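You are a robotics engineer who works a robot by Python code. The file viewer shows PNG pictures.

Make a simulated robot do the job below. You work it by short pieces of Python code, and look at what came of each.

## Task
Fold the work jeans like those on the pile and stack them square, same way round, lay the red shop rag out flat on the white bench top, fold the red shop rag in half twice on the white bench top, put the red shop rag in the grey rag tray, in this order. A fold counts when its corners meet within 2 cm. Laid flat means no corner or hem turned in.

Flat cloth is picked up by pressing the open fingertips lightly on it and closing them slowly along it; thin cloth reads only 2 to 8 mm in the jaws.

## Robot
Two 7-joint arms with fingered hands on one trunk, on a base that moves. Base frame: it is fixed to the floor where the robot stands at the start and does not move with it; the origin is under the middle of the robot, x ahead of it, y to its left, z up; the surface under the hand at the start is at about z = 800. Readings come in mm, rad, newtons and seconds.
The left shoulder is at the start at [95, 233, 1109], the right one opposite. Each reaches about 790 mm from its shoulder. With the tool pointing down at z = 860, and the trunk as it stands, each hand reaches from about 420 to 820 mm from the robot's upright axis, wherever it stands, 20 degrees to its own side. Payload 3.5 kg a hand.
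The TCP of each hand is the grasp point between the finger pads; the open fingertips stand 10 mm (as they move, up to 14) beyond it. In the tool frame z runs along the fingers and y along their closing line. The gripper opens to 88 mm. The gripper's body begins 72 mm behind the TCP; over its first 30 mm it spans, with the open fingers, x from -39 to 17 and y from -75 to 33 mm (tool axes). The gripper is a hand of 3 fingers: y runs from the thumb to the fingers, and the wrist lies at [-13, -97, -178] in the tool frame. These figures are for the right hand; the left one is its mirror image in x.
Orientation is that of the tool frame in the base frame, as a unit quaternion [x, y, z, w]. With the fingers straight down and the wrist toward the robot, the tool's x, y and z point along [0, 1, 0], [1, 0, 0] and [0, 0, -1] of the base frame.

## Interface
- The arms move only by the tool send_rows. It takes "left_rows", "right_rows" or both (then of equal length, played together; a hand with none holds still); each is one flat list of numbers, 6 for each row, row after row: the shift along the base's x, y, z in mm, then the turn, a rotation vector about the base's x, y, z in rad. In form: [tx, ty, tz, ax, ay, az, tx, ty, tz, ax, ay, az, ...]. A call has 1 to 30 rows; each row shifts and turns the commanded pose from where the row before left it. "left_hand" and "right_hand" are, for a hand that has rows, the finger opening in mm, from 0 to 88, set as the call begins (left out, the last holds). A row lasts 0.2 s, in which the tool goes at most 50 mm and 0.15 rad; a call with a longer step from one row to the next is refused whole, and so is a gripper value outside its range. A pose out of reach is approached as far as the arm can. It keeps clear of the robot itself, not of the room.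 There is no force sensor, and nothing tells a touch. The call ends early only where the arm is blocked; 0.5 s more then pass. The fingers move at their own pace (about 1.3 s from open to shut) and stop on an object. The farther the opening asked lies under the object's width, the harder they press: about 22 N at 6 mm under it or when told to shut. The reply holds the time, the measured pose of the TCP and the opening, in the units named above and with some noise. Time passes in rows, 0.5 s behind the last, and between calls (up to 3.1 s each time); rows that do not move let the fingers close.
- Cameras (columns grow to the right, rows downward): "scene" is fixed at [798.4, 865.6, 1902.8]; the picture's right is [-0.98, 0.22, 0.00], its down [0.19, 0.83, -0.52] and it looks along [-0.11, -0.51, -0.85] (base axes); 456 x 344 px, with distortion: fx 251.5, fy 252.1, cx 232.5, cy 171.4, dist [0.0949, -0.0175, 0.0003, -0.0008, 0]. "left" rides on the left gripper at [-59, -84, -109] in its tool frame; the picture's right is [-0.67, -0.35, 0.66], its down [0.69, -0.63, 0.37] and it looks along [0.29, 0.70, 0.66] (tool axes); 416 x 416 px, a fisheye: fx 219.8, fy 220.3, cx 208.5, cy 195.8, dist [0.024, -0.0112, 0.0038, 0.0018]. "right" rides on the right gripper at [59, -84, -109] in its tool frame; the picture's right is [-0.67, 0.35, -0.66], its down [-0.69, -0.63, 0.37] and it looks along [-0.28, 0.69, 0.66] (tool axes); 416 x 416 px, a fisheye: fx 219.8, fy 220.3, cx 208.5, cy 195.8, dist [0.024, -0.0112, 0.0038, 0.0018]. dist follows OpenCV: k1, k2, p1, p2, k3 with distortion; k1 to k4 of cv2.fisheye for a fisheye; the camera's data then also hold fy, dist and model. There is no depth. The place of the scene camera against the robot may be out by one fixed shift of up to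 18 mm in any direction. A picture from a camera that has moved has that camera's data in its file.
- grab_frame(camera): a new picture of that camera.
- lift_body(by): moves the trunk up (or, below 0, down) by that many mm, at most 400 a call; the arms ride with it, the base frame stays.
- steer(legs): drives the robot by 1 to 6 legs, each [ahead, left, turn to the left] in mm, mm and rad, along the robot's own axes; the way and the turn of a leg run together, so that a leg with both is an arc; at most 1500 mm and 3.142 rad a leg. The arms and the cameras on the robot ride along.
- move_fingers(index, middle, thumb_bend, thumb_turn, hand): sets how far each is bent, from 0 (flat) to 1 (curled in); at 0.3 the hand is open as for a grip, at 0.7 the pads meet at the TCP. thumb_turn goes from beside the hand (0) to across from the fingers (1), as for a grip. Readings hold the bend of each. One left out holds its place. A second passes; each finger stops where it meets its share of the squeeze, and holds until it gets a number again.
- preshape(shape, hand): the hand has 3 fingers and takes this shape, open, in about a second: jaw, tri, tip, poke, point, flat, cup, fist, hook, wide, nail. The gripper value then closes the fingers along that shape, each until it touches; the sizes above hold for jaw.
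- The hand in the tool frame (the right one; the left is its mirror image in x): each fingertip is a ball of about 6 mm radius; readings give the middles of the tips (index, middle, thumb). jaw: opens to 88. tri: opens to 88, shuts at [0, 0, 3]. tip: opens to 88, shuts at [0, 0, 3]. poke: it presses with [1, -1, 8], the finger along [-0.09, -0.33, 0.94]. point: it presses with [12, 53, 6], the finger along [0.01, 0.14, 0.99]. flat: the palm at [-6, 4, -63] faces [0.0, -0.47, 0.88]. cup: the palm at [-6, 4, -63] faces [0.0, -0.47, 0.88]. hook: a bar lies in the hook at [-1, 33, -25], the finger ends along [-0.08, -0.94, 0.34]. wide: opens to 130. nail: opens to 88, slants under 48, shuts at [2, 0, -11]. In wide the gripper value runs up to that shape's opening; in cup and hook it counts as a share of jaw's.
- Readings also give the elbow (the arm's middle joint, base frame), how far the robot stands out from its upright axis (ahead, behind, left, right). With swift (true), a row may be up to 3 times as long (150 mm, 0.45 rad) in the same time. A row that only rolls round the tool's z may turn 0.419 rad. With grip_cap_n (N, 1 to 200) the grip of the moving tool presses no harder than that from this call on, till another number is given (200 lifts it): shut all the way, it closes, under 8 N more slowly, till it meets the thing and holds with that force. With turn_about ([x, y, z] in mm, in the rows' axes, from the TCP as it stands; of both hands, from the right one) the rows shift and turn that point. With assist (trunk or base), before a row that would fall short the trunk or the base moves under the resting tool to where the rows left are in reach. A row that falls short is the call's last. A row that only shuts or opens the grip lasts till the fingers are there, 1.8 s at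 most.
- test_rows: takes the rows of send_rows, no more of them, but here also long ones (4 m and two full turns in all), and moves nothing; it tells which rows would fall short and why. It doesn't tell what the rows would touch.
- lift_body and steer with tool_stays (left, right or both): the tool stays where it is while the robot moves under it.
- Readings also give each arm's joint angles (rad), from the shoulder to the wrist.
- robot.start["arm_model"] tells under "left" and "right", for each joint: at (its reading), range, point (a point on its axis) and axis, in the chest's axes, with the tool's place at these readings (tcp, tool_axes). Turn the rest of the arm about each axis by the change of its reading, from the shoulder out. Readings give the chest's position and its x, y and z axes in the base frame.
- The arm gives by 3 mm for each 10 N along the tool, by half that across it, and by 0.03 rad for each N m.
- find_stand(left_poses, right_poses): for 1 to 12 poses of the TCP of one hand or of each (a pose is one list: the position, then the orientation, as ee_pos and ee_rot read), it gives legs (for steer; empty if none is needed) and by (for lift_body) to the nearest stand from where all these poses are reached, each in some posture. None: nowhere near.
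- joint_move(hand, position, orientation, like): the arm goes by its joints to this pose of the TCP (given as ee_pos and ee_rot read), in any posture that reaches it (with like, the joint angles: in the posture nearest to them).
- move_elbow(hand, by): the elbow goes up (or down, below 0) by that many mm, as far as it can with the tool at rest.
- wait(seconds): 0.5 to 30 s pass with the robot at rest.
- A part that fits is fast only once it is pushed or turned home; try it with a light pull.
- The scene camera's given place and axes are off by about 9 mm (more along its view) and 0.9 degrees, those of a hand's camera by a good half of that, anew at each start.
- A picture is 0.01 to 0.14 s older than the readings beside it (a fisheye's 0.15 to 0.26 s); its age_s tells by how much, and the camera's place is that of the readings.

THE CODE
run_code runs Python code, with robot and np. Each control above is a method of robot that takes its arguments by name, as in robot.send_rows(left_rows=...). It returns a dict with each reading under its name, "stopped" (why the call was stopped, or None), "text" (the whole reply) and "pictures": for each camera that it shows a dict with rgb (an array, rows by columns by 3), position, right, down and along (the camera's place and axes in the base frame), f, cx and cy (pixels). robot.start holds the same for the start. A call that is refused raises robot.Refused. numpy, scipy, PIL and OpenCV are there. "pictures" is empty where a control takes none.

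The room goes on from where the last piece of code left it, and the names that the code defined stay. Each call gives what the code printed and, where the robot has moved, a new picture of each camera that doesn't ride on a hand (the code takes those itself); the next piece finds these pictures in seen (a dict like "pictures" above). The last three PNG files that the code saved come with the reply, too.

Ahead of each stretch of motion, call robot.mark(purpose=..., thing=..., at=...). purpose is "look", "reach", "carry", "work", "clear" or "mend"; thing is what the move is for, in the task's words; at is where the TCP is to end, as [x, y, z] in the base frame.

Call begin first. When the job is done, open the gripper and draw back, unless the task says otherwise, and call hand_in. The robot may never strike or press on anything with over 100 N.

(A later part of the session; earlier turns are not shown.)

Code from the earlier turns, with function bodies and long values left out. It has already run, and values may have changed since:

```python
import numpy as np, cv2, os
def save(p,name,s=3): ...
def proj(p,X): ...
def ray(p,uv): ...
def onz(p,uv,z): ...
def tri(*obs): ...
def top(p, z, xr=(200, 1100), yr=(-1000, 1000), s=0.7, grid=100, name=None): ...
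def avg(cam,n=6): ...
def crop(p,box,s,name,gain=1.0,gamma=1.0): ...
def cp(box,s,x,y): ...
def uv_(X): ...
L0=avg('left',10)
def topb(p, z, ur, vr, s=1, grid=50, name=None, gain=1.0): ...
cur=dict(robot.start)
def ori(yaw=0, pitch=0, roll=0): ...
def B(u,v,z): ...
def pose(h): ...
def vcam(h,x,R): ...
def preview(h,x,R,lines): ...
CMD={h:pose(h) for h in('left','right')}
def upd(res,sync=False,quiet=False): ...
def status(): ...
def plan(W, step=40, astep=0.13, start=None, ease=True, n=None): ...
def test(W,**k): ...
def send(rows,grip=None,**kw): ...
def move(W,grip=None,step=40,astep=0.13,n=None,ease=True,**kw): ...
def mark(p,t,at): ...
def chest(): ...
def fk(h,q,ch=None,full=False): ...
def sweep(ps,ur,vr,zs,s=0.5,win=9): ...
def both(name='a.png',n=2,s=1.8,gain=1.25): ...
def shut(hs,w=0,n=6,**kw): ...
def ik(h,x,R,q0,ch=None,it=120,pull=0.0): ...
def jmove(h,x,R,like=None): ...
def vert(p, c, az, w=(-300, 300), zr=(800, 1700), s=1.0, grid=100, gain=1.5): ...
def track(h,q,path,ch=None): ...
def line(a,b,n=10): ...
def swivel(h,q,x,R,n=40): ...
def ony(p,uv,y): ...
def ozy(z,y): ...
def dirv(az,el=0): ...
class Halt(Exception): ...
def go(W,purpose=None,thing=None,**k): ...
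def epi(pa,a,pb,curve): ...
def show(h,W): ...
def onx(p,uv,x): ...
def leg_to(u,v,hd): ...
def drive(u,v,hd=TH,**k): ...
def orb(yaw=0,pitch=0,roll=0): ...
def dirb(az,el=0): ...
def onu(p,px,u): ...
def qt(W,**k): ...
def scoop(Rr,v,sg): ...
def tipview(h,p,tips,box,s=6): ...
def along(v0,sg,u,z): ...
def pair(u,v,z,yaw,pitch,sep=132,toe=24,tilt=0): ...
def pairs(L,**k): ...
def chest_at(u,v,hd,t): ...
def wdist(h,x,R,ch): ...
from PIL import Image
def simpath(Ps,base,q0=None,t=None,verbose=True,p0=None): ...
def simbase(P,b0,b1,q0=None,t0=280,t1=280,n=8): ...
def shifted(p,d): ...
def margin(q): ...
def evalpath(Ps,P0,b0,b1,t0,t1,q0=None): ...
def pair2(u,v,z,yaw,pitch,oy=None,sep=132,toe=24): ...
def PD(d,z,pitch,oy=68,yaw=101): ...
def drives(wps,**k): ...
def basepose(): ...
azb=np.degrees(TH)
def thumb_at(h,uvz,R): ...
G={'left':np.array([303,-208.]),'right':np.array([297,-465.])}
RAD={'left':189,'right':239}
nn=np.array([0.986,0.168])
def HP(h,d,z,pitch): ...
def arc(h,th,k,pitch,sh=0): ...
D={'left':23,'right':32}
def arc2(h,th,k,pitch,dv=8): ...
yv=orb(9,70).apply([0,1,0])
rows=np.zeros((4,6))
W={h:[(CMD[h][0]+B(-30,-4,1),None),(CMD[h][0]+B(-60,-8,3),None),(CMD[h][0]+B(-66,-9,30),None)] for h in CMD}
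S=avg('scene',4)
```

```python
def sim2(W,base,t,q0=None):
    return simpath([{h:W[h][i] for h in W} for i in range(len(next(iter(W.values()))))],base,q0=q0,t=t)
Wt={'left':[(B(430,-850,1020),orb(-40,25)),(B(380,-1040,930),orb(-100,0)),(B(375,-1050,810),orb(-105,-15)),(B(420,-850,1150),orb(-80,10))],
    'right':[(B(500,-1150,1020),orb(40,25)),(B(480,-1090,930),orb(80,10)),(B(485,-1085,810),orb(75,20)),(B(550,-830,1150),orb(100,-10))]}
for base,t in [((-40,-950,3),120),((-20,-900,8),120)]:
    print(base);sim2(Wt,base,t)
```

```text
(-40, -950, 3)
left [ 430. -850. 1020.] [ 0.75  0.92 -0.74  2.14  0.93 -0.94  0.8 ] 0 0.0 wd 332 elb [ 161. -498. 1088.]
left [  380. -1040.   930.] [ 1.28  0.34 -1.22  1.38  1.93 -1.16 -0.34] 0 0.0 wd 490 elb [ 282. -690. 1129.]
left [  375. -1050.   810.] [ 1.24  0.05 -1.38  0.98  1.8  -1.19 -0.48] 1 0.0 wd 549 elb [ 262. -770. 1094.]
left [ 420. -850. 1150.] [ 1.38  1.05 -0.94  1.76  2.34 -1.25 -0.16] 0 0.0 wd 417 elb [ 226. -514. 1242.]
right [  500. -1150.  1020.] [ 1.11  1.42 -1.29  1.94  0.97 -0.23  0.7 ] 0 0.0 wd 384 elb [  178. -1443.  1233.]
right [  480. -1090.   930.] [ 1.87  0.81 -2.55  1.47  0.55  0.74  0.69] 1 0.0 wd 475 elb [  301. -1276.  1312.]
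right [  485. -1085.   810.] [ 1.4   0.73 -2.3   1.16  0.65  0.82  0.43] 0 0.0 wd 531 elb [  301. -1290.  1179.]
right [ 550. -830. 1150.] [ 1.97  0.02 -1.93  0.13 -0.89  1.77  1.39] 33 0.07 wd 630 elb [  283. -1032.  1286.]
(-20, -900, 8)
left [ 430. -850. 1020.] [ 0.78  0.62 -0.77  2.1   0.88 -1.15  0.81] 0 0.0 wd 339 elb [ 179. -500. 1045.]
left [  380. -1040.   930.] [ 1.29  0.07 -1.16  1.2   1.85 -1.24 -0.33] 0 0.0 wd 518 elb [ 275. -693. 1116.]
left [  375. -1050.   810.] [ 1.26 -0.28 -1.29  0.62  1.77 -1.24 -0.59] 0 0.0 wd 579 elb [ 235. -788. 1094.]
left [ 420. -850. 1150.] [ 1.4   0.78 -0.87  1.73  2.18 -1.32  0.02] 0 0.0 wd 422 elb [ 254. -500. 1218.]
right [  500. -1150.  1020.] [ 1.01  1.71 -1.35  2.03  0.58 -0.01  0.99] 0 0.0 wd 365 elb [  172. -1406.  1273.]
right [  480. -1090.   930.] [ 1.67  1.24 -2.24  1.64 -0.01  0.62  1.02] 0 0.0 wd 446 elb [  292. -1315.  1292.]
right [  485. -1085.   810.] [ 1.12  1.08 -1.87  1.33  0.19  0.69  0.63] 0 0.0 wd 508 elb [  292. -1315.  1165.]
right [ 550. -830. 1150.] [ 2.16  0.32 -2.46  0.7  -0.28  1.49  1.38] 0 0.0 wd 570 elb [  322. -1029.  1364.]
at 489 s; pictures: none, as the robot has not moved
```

```python
mark('reach','work jeans',B(480,-1085,930))
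upd(robot.lift_body(by=165),sync=True)
drives([(-45,-945,3)])
status()
W={'left':[(B(420,-900,1000),orb(-35,22)),(B(385,-1010,935),orb(-70,0))],
    'right':[(B(490,-1100,1000),orb(30,25)),(B(500,-1110,935),orb(60,10))]}
print(qt(W));sim2(W,basepose(),cur['chest position'][2]-1099)
```

```text
base at [ -45. -938.] hd 3.4 []
left [ 578.  -745.2 1038.6] bench [ 472.9 -815.9 1038.6] w 45.4 err [0. 0. 0.] 0.0 elbow [110.1, -717.5, 929.7] q [ 0.11 -0.08 -0.4   1.89 -1.4  -0.5   1.44]
right [ 599.6 -998.4 1044.8] bench [  460.4 -1069.7  1044.8] w 45.7 err [0. 0. 0.] 0.0 elbow [149.5, -1146.6, 925.1] q [-0.06 -0.04 -0.18  2.1  -0.72 -0.18  0.71]
t 494.8 base [80.9, -935.2, 0.194] trunk [-304.0, 150.0] chest [74.3, -933.8, 1229.8]
every row is in reach
left [ 420. -900. 1000.] [ 0.53  0.33 -0.52  2.06  0.79 -1.41  0.64] 0 0.0 wd 349 elb [ 130. -620.  981.]
left [  385. -1010.   935.] [ 0.86  0.18 -0.77  1.58  1.29 -1.53  0.28] 0 0.0 wd 454 elb [ 209. -686. 1034.]
right [  490. -1100.  1000.] [ 0.51  0.95 -0.5   2.    0.87 -0.9   0.72] 0 0.0 wd 366 elb [  152. -1390.  1075.]
right [  500. -1110.   935.] [ 0.79  0.99 -0.8   1.54  1.85 -0.9  -0.35] 0 0.0 wd 465 elb [  205. -1377.  1122.]
at 495 s; pictures: scene
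```

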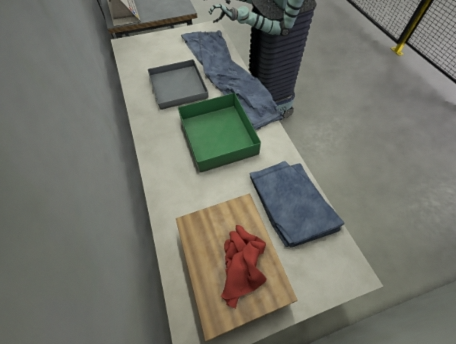

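```python
go(W,'reach','work jeans',grip={'left':60,'right':60})
status()
La,Ra=both('a.png',3,gain=1.3)
a=topb(La,808,(300,680),(-1220,-880),s=2.2,grid=50,gain=1.5)
b=topb(Ra,808,(300,680),(-1220,-880),s=2.2,grid=50,gain=1.5)
Image.fromarray(np.hstack([np.asarray(a),np.asarray(b)])).save('c.png')
```

```text
left [ 516.9 -950.7  936.9] bench [  384.9 -1011.4   936.9] w 59.0 err [ 0.  -1.4  1.9] 0.007 elbow [314.4, -635.1, 1049.4] q [ 0.92  0.23 -0.86  1.61  1.32 -1.46  0.34]
right [  643.  -1034.5   934. ] bench [  498.6 -1111.3   934. ] w 61.4 err [-1.2 -1.5 -1. ] 0.003 elbow [384.1, -1340.4, 1118.6] q [ 0.74  1.   -0.76  1.59  1.82 -0.92 -0.31]
t 498.2 base [80.7, -935.0, 0.194] trunk [-304.0, 150.0] chest [76.3, -936.2, 1227.3]
at 498 s; pictures: scene, a.png, c.png
```

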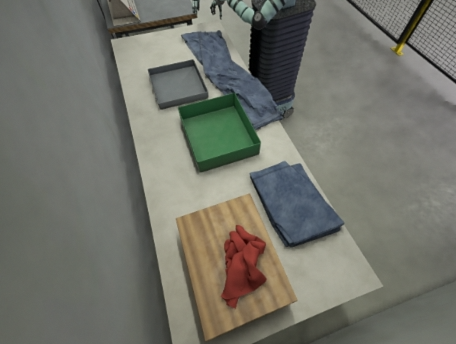

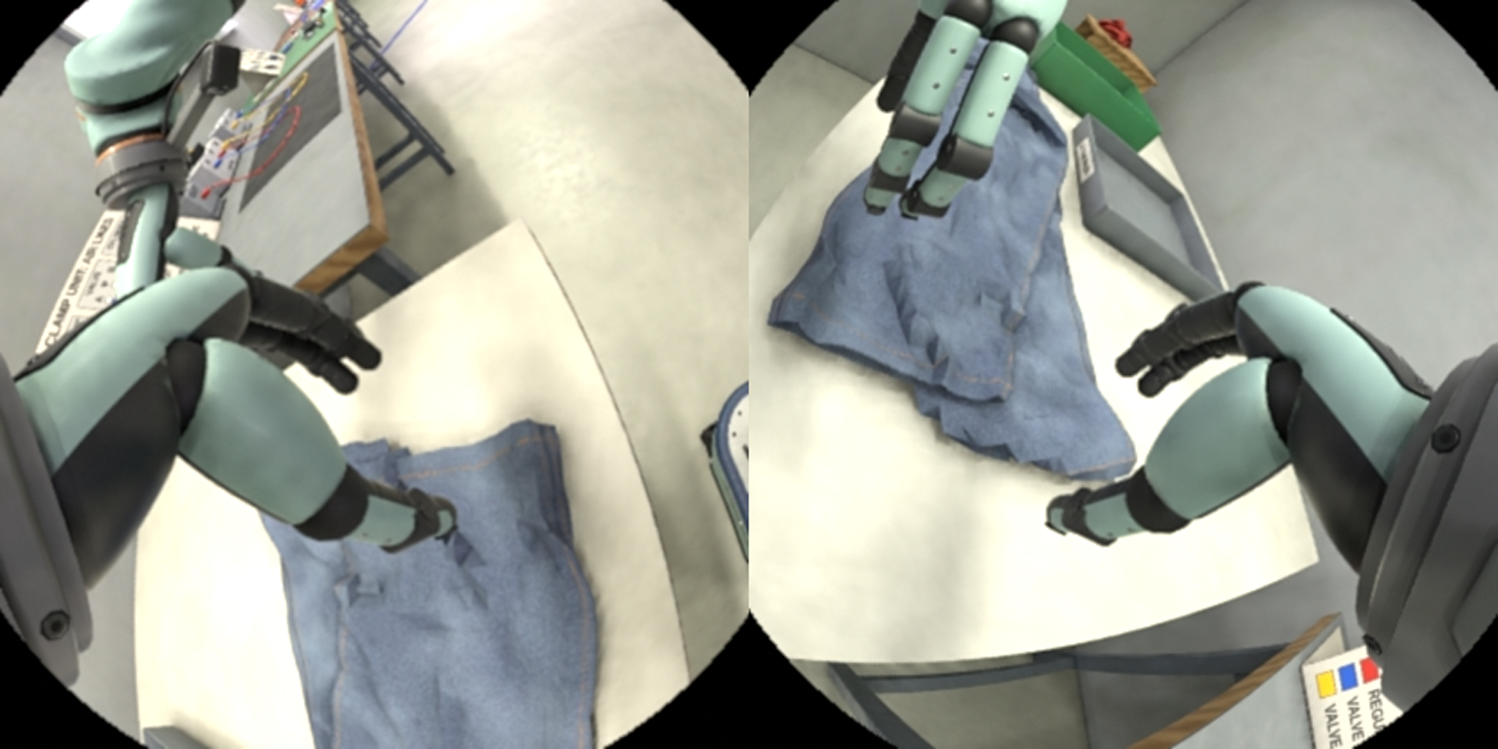

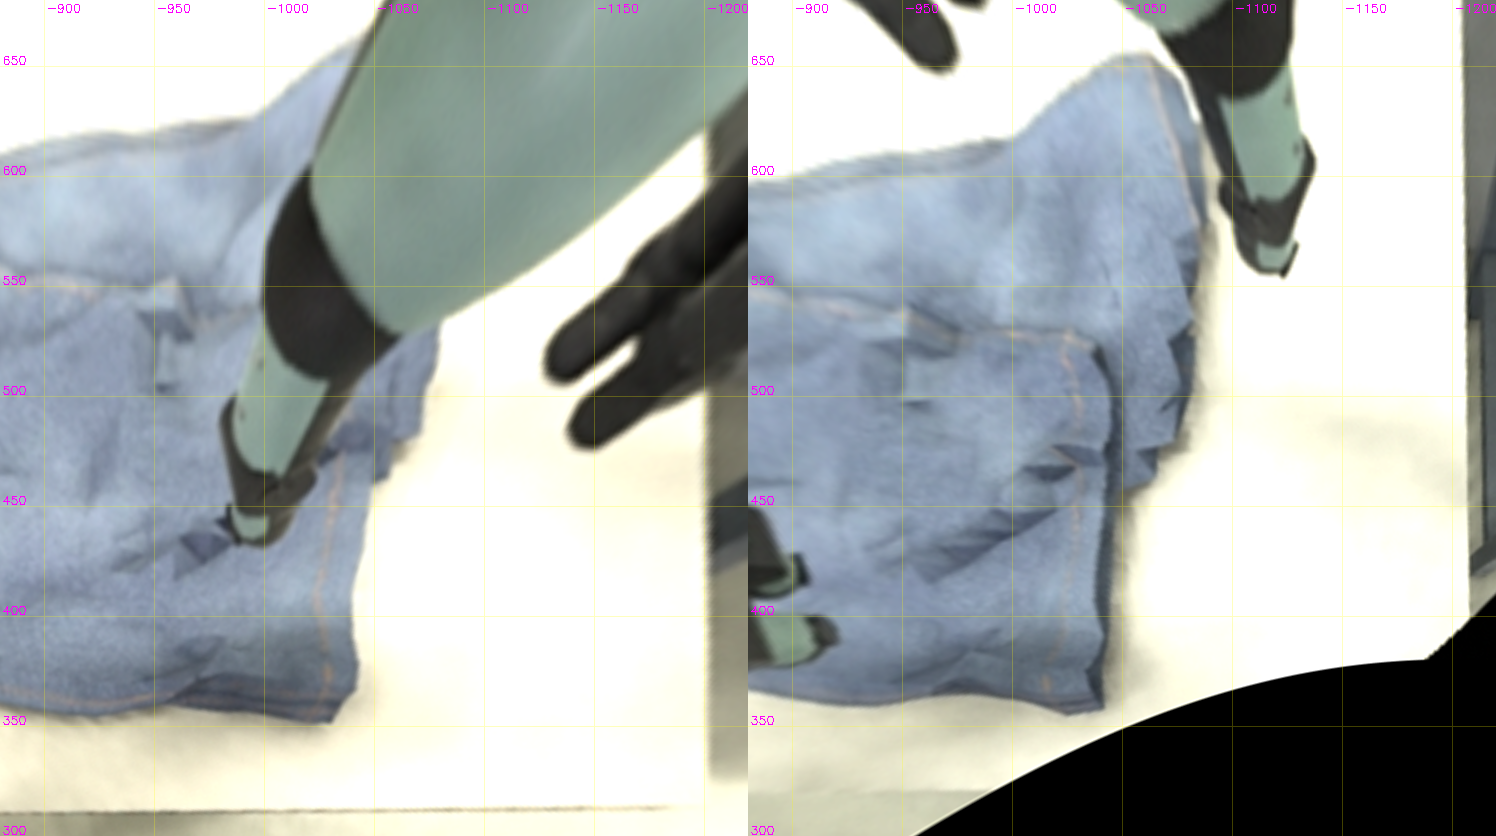

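```python
W={'left':[(B(382,-1060,890),orb(-85,-20)),(B(380,-1070,845),orb(-90,-35)),(B(380,-1025,822),orb(-90,-35))],
    'right':[(B(498,-1105,890),orb(78,30)),(B(498,-1090,850),orb(88,42)),(B(498,-1030,830),orb(88,42))]}
t0=cur['chest position'][2]-1099
print(qt(W));sim2(W,basepose(),t0)
P0={h:CMD[h] for h in CMD}
q=simbase(P0,basepose(),(-10,-1020,0),t0=t0,t1=t0);sim2(W,(-10,-1020,0),t0,q)
```

```text
left hand would fall short: row 7 (row 7: the arm would meet the robot's body; short by 18.0 mm and 0.087 rad; another posture of the arm reaches the last pose; with assi
left [  382. -1060.   890.] [ 1.18 -0.08 -0.98  1.01  1.48 -1.61  0.08] 0 0.0 wd 543 elb [ 240. -785. 1095.]
left [  380. -1070.   845.] [ 1.44 -0.38 -1.36  0.21  1.82 -1.45 -0.28] 42 0.07 wd 598 elb [ 209. -883. 1143.]
left [  380. -1025.   822.] [ 1.39 -0.19 -1.57  0.64  1.88 -1.38 -0.13] 0 0.0 wd 578 elb [ 239. -830. 1131.]
right [  498. -1105.   890.] [ 0.65  0.71 -0.5   1.1   2.43 -1.28 -1.14] 0 0.0 wd 536 elb [  197. -1329.  1049.]
right [  498. -1090.   850.] [ 0.94  0.42 -0.46  0.19  2.79 -1.89 -1.47] 2 0.01 wd 602 elb [  264. -1228.  1072.]
right [  498. -1030.   830.] [ 0.94  0.33 -0.6   0.19  2.84 -1.73 -1.57] 5 0.01 wd 605 elb [  262. -1197.  1063.]
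 base-> left [ 0.74  0.54 -0.78  1.95  1.39 -1.5   0.38] 0 0.0 wd 376 elb [ 234. -671. 1035.] wr [ 364. -915. 1113.]
 base-> right [ 0.87  0.82 -0.89  1.66  1.54 -0.91  0.  ] 0 0.0 wd 440 elb [  246. -1430.  1100.] wr [  448. -1226.  1093.]
left [  382. -1060.   890.] [ 0.99  0.29 -1.01  1.57  1.53 -1.73  0.31] 0 0.0 wd 458 elb [ 284. -764. 1063.]
left [  380. -1070.   845.] [ 1.07  0.1  -1.15  1.26  1.54 -1.83  0.28] 0 0.0 wd 511 elb [ 286. -827. 1070.]
left [  380. -1025.   822.] [ 0.99  0.22 -1.16  1.36  1.49 -1.8   0.23] 0 0.0 wd 495 elb [ 279. -786. 1055.]
right [  498. -1105.   890.] [ 0.66  0.61 -0.63  1.3   2.21 -1.05 -1.03] 0 0.0 wd 507 elb [  216. -1396.  1032.]
right [  498. -1090.   850.] [ 0.74  0.37 -0.52  0.76  2.57 -1.49 -1.39] 0 0.0 wd 574 elb [  240. -1327.  1022.]
right [  498. -1030.   830.] [ 0.81  0.22 -0.53  0.59  2.52 -1.42 -1.49] 0 0.0 wd 586 elb [  252. -1279.  1024.]
at 498 s; pictures: scene
```

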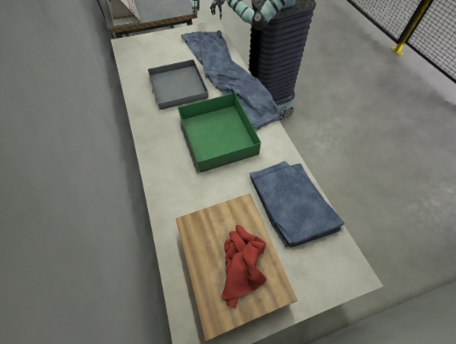

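```python
OL=orb(-88,-32);OR=orb(80,40)
W={'left':[(B(382,-1060,890),orb(-82,-18)),(B(380,-1075,848),OL)],
    'right':[(B(495,-1110,890),orb(72,28)),(B(490,-1100,852),OR)]}
mark('reach','work jeans',B(490,-1100,852))
drives([(10,-1005,4)],tool_stays='both')
upd(robot.lift_body(by=-65,tool_stays='both'),sync=True)
t0=cur['chest position'][2]-1099;sim2(W,basepose(),t0)
go(W,grip={'left':44,'right':44},step=25)
status()
La,Ra=both('a.png',3,gain=1.3)
```

```text
base at [   13. -1007.] hd 4.2 []
left [  382. -1060.   890.] [ 1.16  0.27 -1.02  1.74  1.65 -1.84  0.58] 0 0.0 wd 422 elb [ 326. -749. 1023.]
left [  380. -1075.   848.] [ 1.25  0.09 -1.16  1.46  1.7  -1.94  0.53] 0 0.0 wd 476 elb [ 329. -807. 1033.]
right [  495. -1110.   890.] [ 0.55  0.98 -0.59  1.84  1.99 -0.76 -0.66] 0 0.0 wd 403 elb [  234. -1458.  1008.]
right [  490. -1100.   852.] [ 0.44  0.75 -0.45  1.59  2.36 -1.02 -1.12] 0 0.0 wd 456 elb [  214. -1418.   950.]
left [  521.7 -1012.9   846.2] bench [  381.3 -1073.7   846.2] w 43.3 err [ 1.1  1.5 -1.8] 0.005 elbow [433.7, -753.9, 1032.7] q [ 1.26  0.09 -1.17  1.46  1.71 -1.94  0.55]
right [  633.8 -1026.5   850.1] bench [  490.5 -1102.2   850.1] w 43.6 err [ 0.8 -2.1 -1.9] 0.006 elbow [401.9, -1377.7, 947.9] q [ 0.43  0.77 -0.45  1.6   2.38 -1.02 -1.13]
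t 504.2 base [147.5, -995.8, 0.208] trunk [-239.0, 215.0] chest [158.3, -991.7, 1162.7]
at 504 s; pictures: scene, a.png
```

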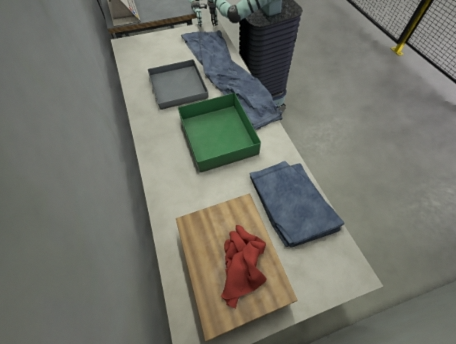

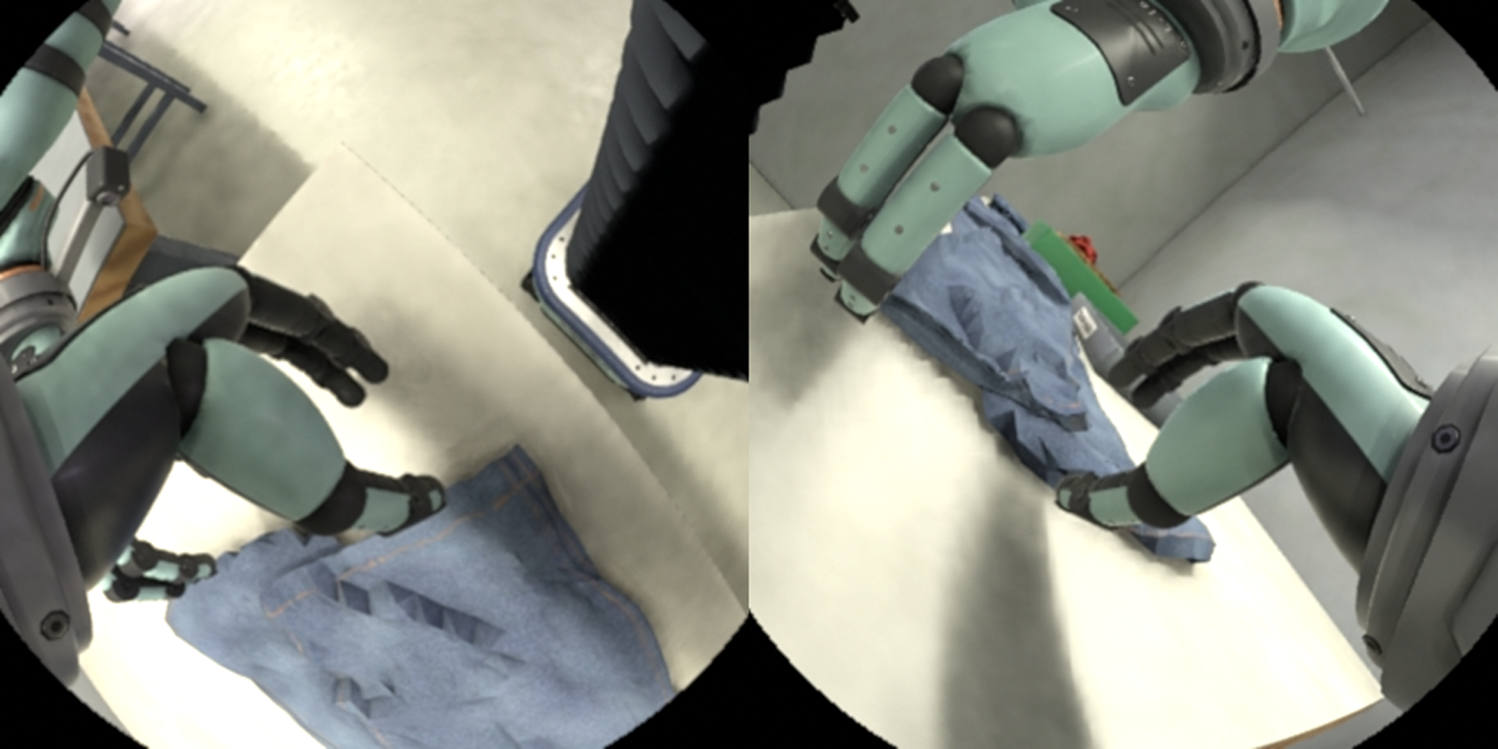

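```python
crop(La,(90,235,330,400),5,'a.png',gain=1.5)
crop(Ra,(60,140,270,320),6,'b.png',gain=1.7)
im=vert(Ra,B(450,-1045,0)[:2],azb+90,w=(-120,160),zr=(780,870),s=5,grid=10,gain=1.8)
Image.fromarray(im).save('c.png')
print(uv_(La['position']).round(),uv_(Ra['position']).round())
```

```text
[  322. -1065.   983.] [  409. -1224.   880.]
at 504 s; pictures: a.png, b.png, c.png
```

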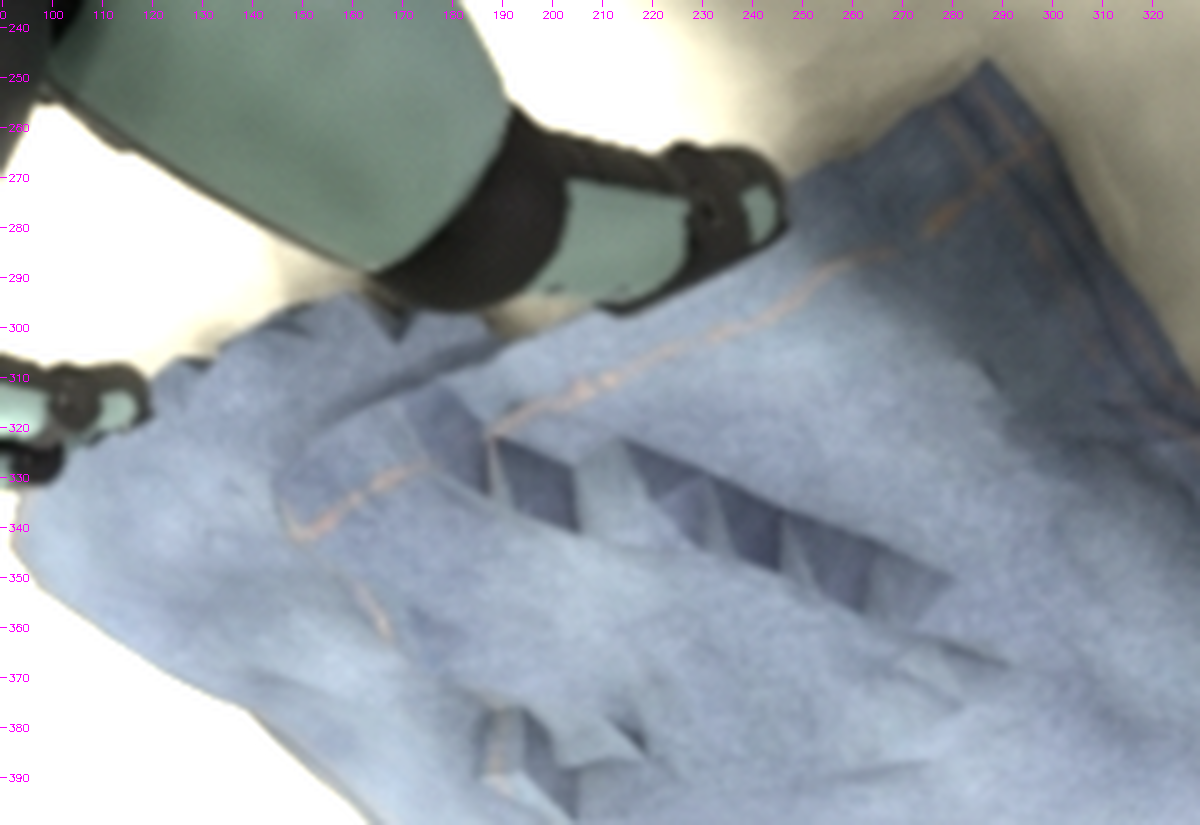

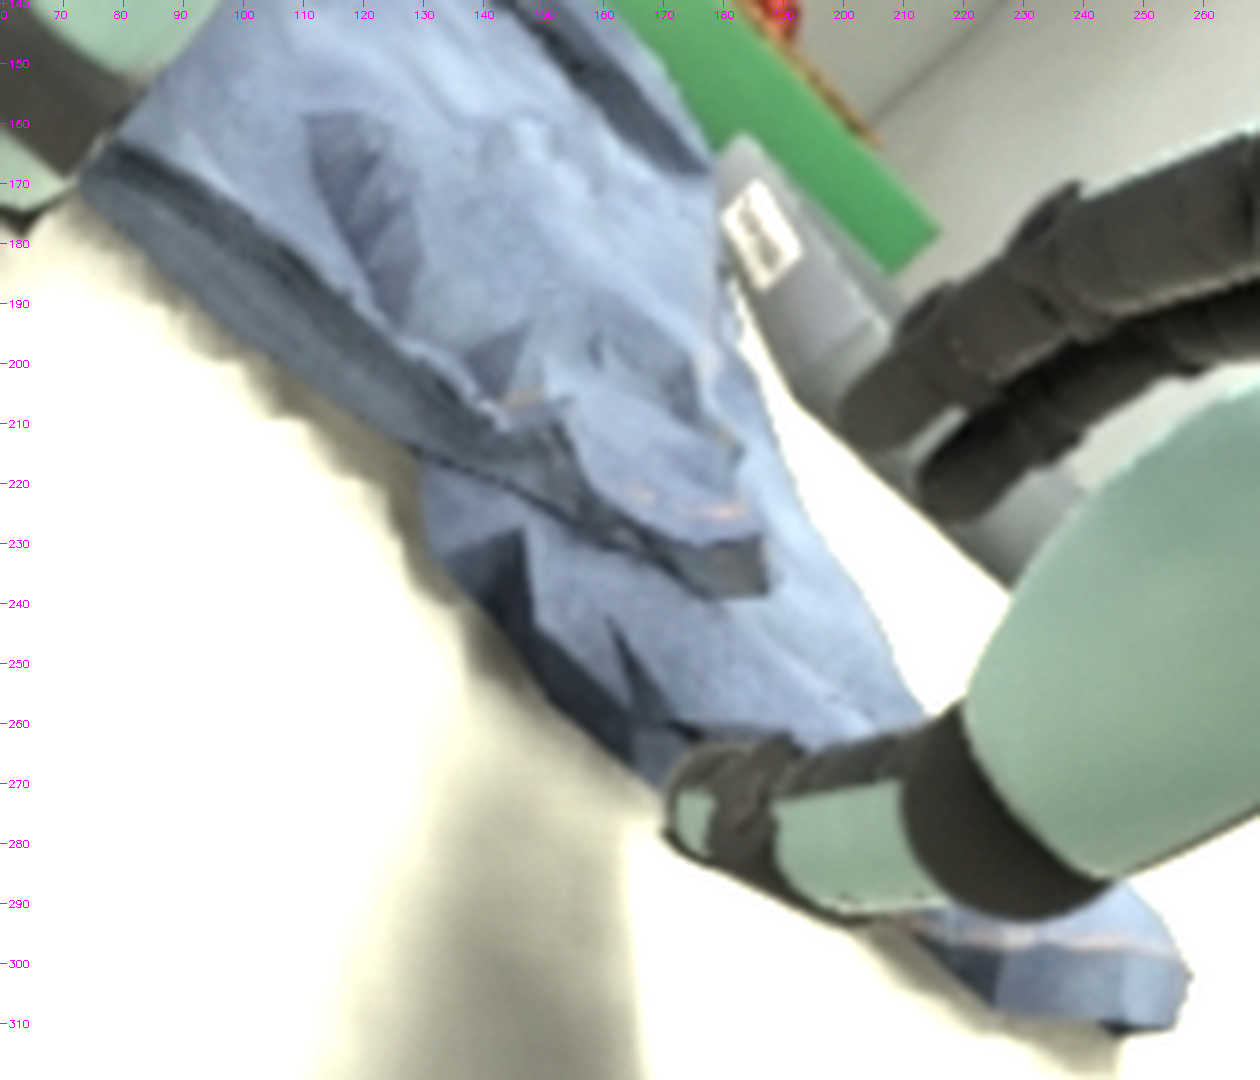

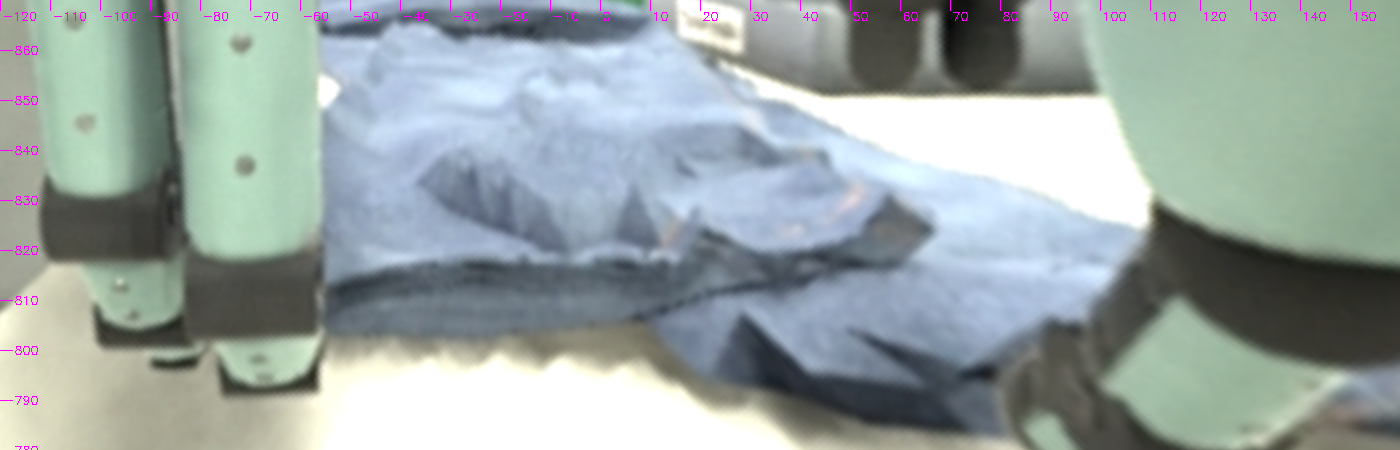

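```python
for nm,a,b in [('inner corner',(145,331),(186,229)),('stitch end',(150,342),(183,225)),('pleat',(177,310),(152,208)),('pleat end',(279,350),(110,159)),('tooth',(168,303),(146,228))]:
    X,e=tri((La,a),(Ra,b));print(nm,uv_(X).round(1),e)
for px,z in [((287,247),812),((264,262),813),((248,271),814),((208,297),817),((190,304),817),((160,316),822)]: print(px,uv_(onz(La,px,z)).round())
for h,p in(('left',La),('right',Ra)):
    x,R=pose(h);print(h,[uv_(x+R.apply(t)).round() for t in cur[h+'_fingertips']])
```

```text
inner corner [  510.1 -1044.    832.3] [2.6, 2.6]
stitch end [  512.7 -1031.3   831.6] [4.7, 4.7]
pleat [  467.9 -1044.7   824.3] [1.4, 1.4]
pleat end [ 416.6 -954.7  810.4] [1.5, 1.5]
tooth [  476.8 -1054.4   812.5] [2.8, 2.8]
(287, 247) [  353. -1033.   812.]
(264, 262) [  375. -1035.   813.]
(248, 271) [  390. -1037.   814.]
(208, 297) [  434. -1038.   817.]
(190, 304) [  455. -1042.   817.]
(160, 316) [  492. -1048.   822.]
left [array([  377., -1096.,   830.]), array([  391., -1096.,   829.]), array([  380., -1049.,   860.])]
right [array([  489., -1078.,   865.]), array([  504., -1081.,   865.]), array([  487., -1122.,   830.])]
at 504 s; pictures: none, as the robot has not moved
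```

```python
def fing_at(h,uvz,R):
    f=np.array(cur[h+'_fingertips']);return B(*uvz)-R.apply((f[0]+f[1])/2)
OL=orb(-88,-50);OR=orb(91,44)
W={'left':[(fing_at('left',(382,-1066,813),OL),OL),(fing_at('left',(382,-1052,807.5),OL),OL),(fing_at('left',(382,-1016,807.5),OL),OL)],
   'right':[(B(500,-1104,856),OR),(None,None),(None,None)]}
go(W,'reach','work jeans',step=9,astep=0.09)
status()
print([uv_(pose('left')[0]+pose('left')[1].apply(t)).round(1) for t in cur['left_fingertips']])
La,Ra=both('a.png',2,gain=1.4)
```

```text
left [ 509.3 -942.7  832.7] bench [  378.4 -1002.4   832.7] w 43.3 err [-0.8 -2.6  2.5] 0.005 elbow [443.3, -739.3, 1053.6] q [ 1.34  0.16 -1.35  1.47  1.9  -2.12  0.69]
right [  643.1 -1028.7   853.3] bench [  499.5 -1105.6   853.3] w 43.6 err [-0.3 -1.6 -2.7] 0.004 elbow [429.0, -1344.9, 951.1] q [ 0.54  0.68 -0.43  1.36  2.6  -1.39 -1.17]
t 506.6 base [147.6, -995.8, 0.208] trunk [-239.0, 215.0] chest [158.3, -992.0, 1163.0]
[array([  374.1, -1018.8,   810.2]), array([  387.8, -1018.3,   809.9]), array([ 376.9, -983. ,  852.8])]
at 507 s; pictures: scene, a.png
```

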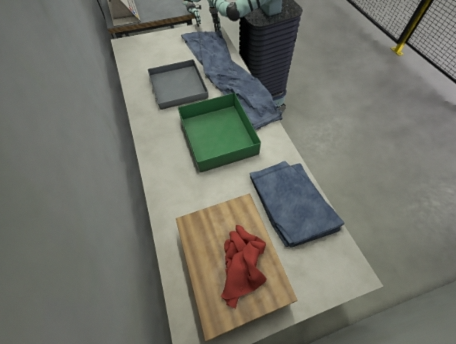

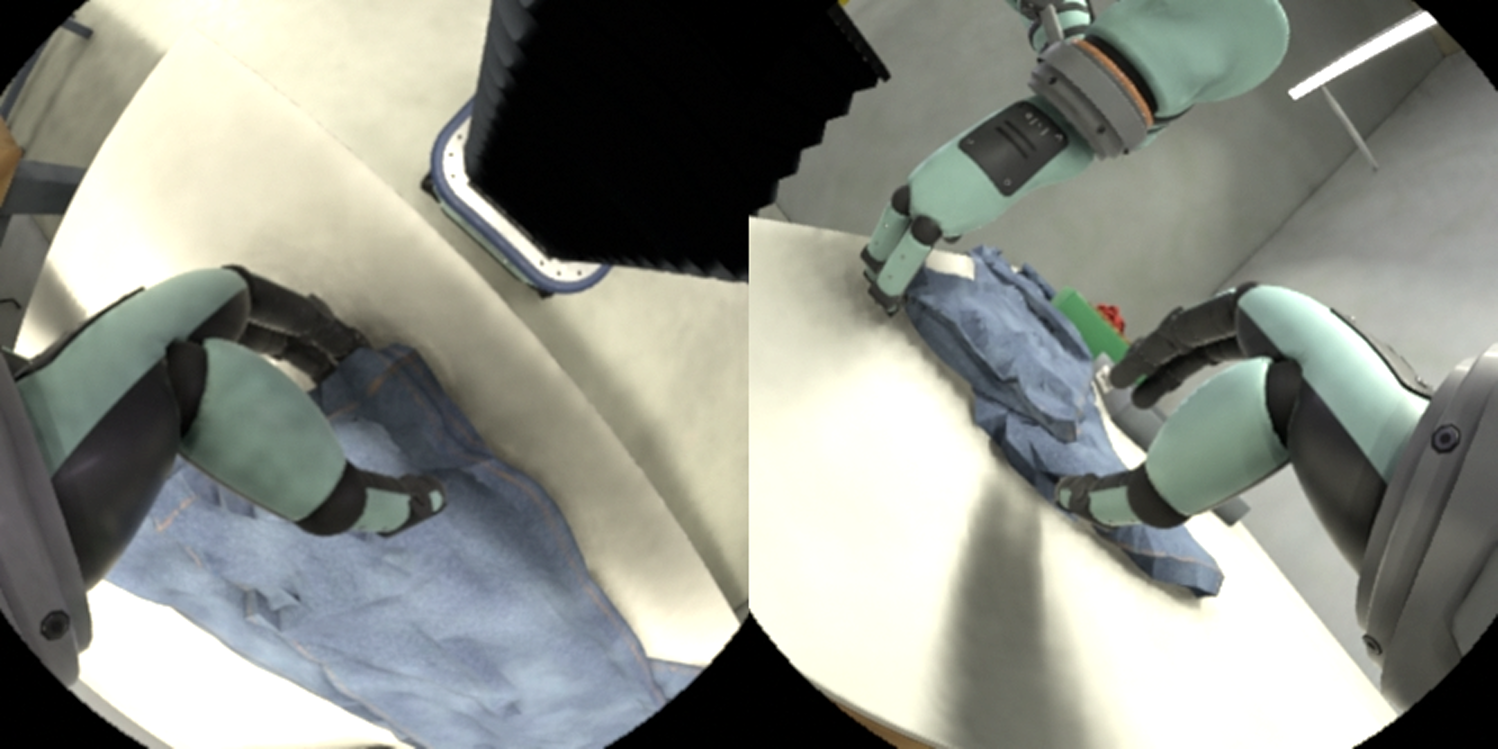

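```python
crop(La,(140,150,280,290),7,'a.png',gain=1.9)
crop(Ra,(50,110,170,230),8,'b.png',gain=1.9)
```

```text
at 507 s; pictures: a.png, b.png
```

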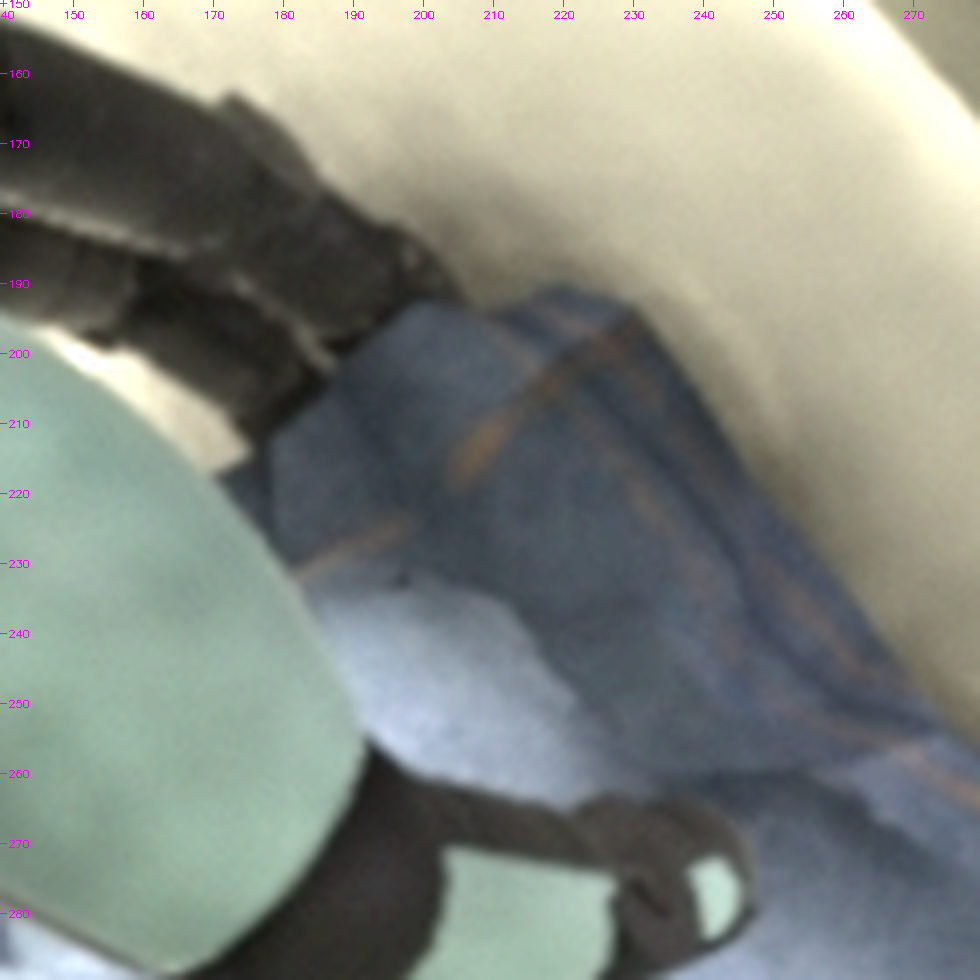

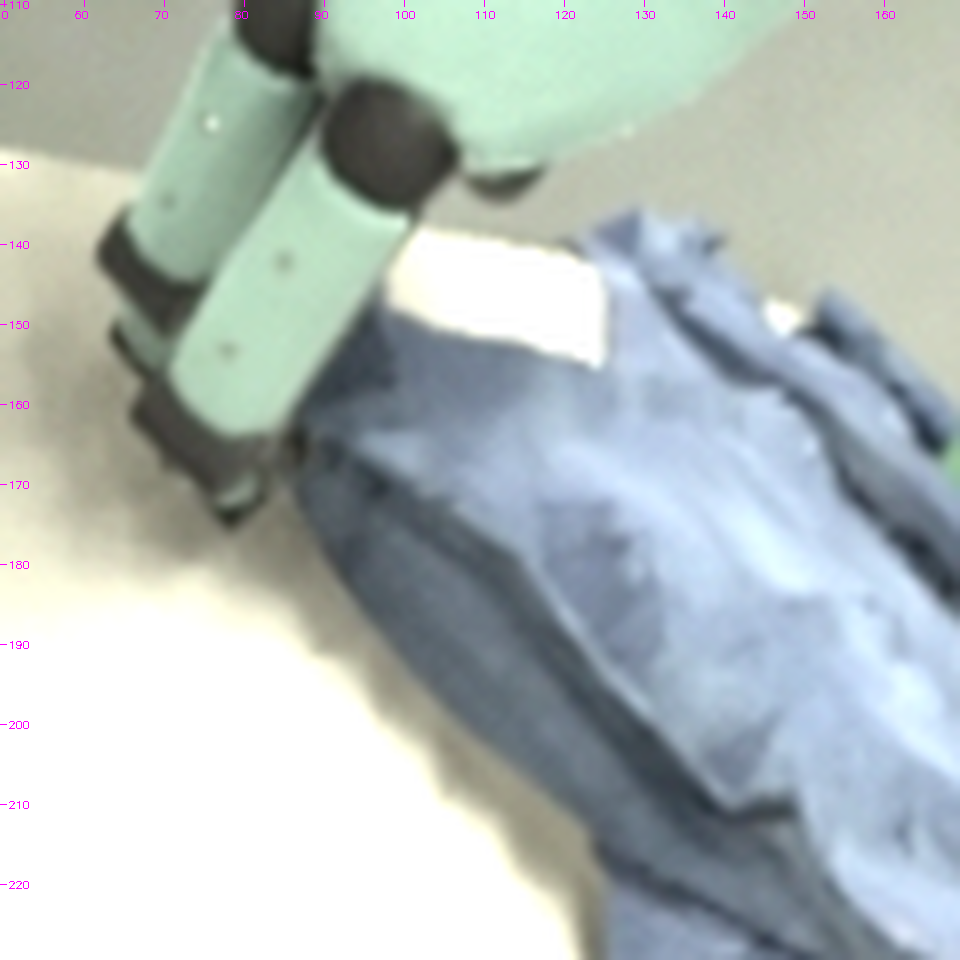

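```python
rows=np.zeros((9,6));rows[:4,:3]=B(0,1.5,-2)
send({'left':rows},grip={'left':0},grip_cap_n=10)
go({'left':[(CMD['left'][0]+B(-3,-6,28),orb(-88,-42))]},step=10)
status()
La,Ra=both('a.png',2,gain=1.4)
crop(Ra,(60,110,260,310),5,'b.png',gain=1.8)
```

```text
left [ 506.6 -939.9  849.3] bench [ 376.1 -999.3  849.3] w 0.0 err [-0.6  0.6 -0.9] 0.003 elbow [442.7, -709.0, 1052.6] q [ 1.29  0.25 -1.26  1.62  1.87 -2.08  0.68]
right [  643.3 -1028.6   853.3] bench [  499.7 -1105.5   853.3] w 43.6 err [-0.1 -1.5 -2.7] 0.004 elbow [431.8, -1346.9, 954.0] q [ 0.54  0.68 -0.43  1.36  2.6  -1.39 -1.17]
t 510.5 base [147.6, -995.7, 0.208] trunk [-239.0, 215.0] chest [158.7, -991.5, 1163.1]
at 510 s; pictures: scene, a.png, b.png
```

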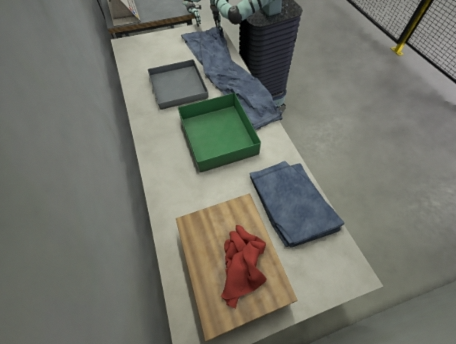

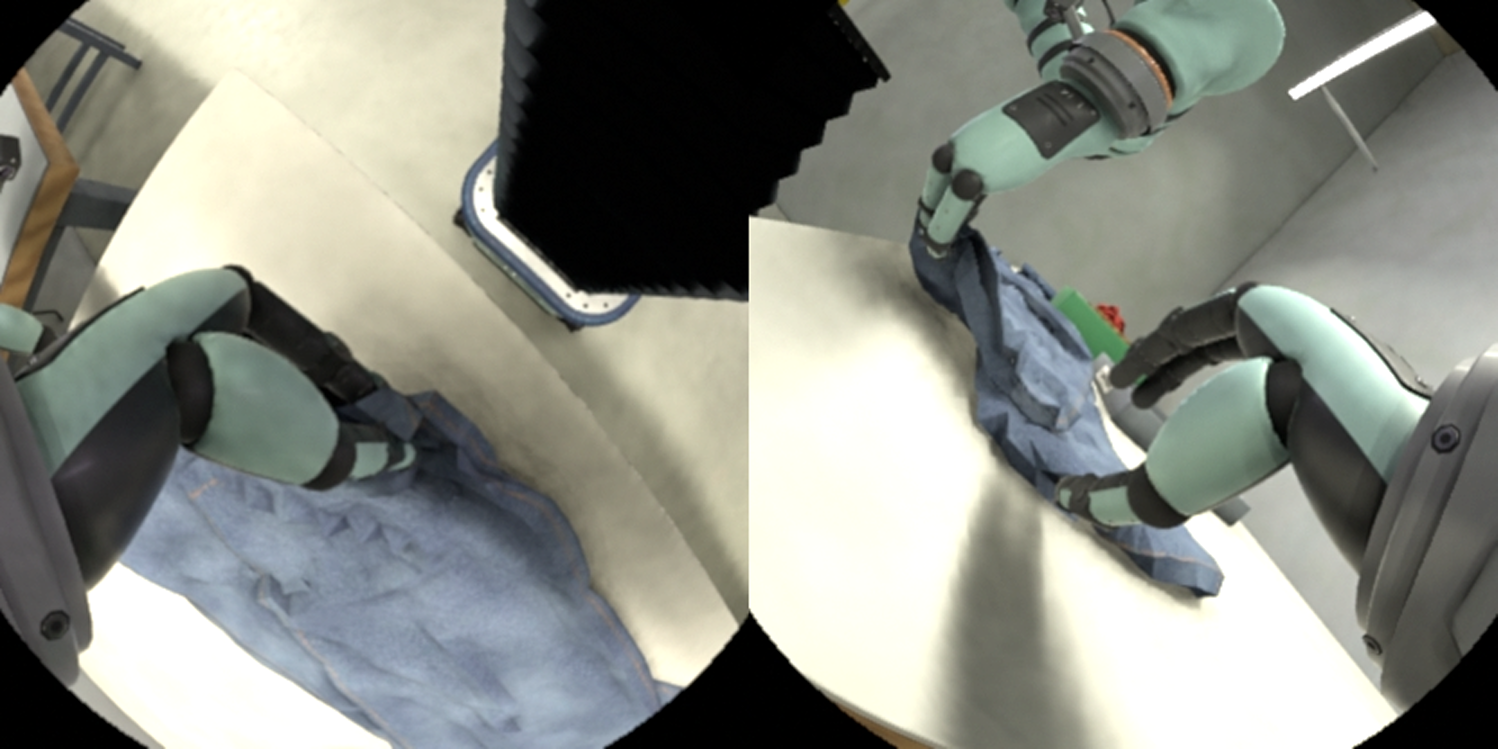

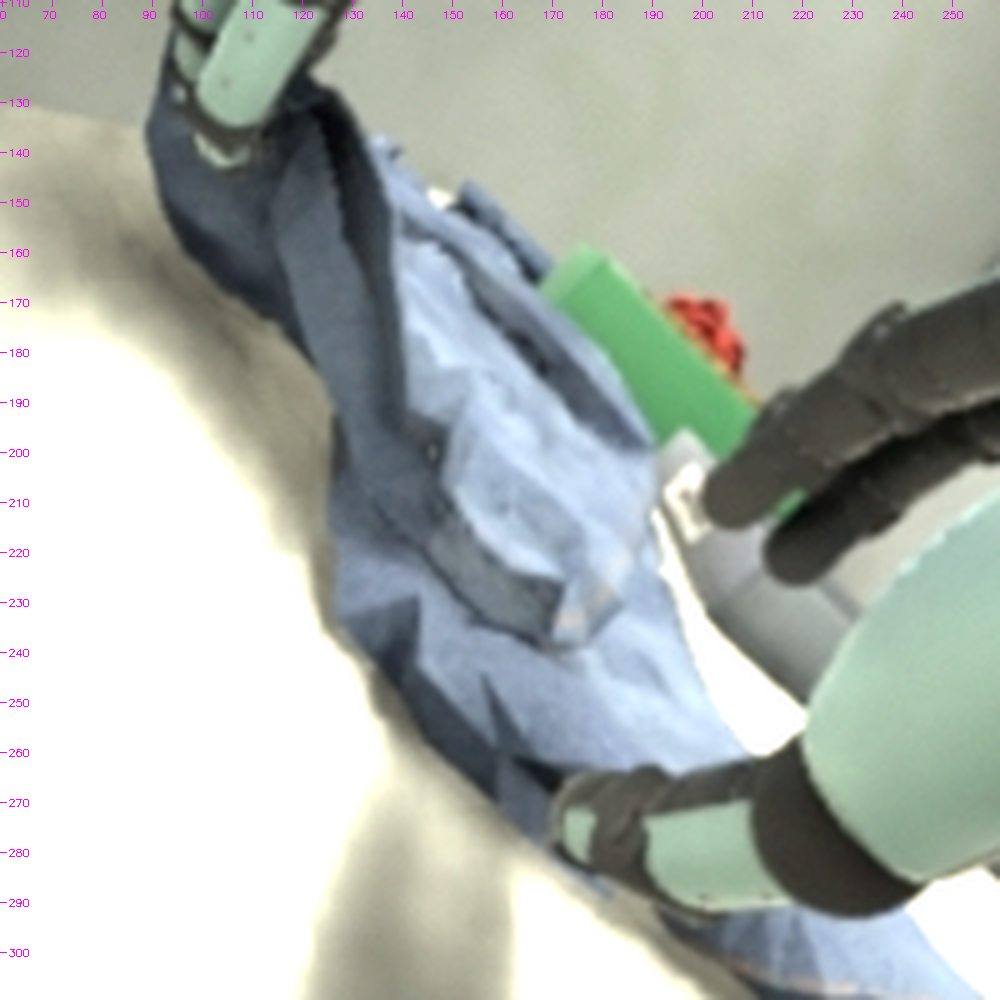

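```python
W={'left':[(B(378,-1012,885),orb(-88,-14))],'right':[(B(462,-1085,846),OR)]}
go(W,'reach','work jeans',step=14,astep=0.1)
status()
La,Ra=both('a.png',2,gain=1.4)
im=vert(Ra,B(450,-1025,0)[:2],azb+90,w=(-120,120),zr=(780,910),s=4.5,grid=10,gain=1.8)
a=topb(La,840,(330,560),(-1100,-900),s=2.545,grid=20,gain=1.6)
Image.fromarray(np.hstack([im,np.asarray(a)[:im.shape[0]]])).save('c.png')
```

```text
left [ 510.  -952.   884.2] bench [  377.8 -1011.7   884.2] w 0.0 err [-0.2  0.2 -0.8] 0.006 elbow [399.7, -647.6, 1007.1] q [ 1.05  0.41 -0.96  1.89  1.68 -1.81  0.41]
right [  603.  -1015.4   844.7] bench [  461.5 -1087.    844.7] w 43.6 err [-0.2 -2.1 -1.3] 0.004 elbow [403.0, -1359.1, 941.7] q [ 0.44  0.68 -0.43  1.52  2.51 -1.28 -1.17]
t 512.2 base [147.5, -995.7, 0.208] trunk [-239.0, 215.0] chest [158.4, -990.9, 1163.7]
at 512 s; pictures: scene, a.png, c.png
```

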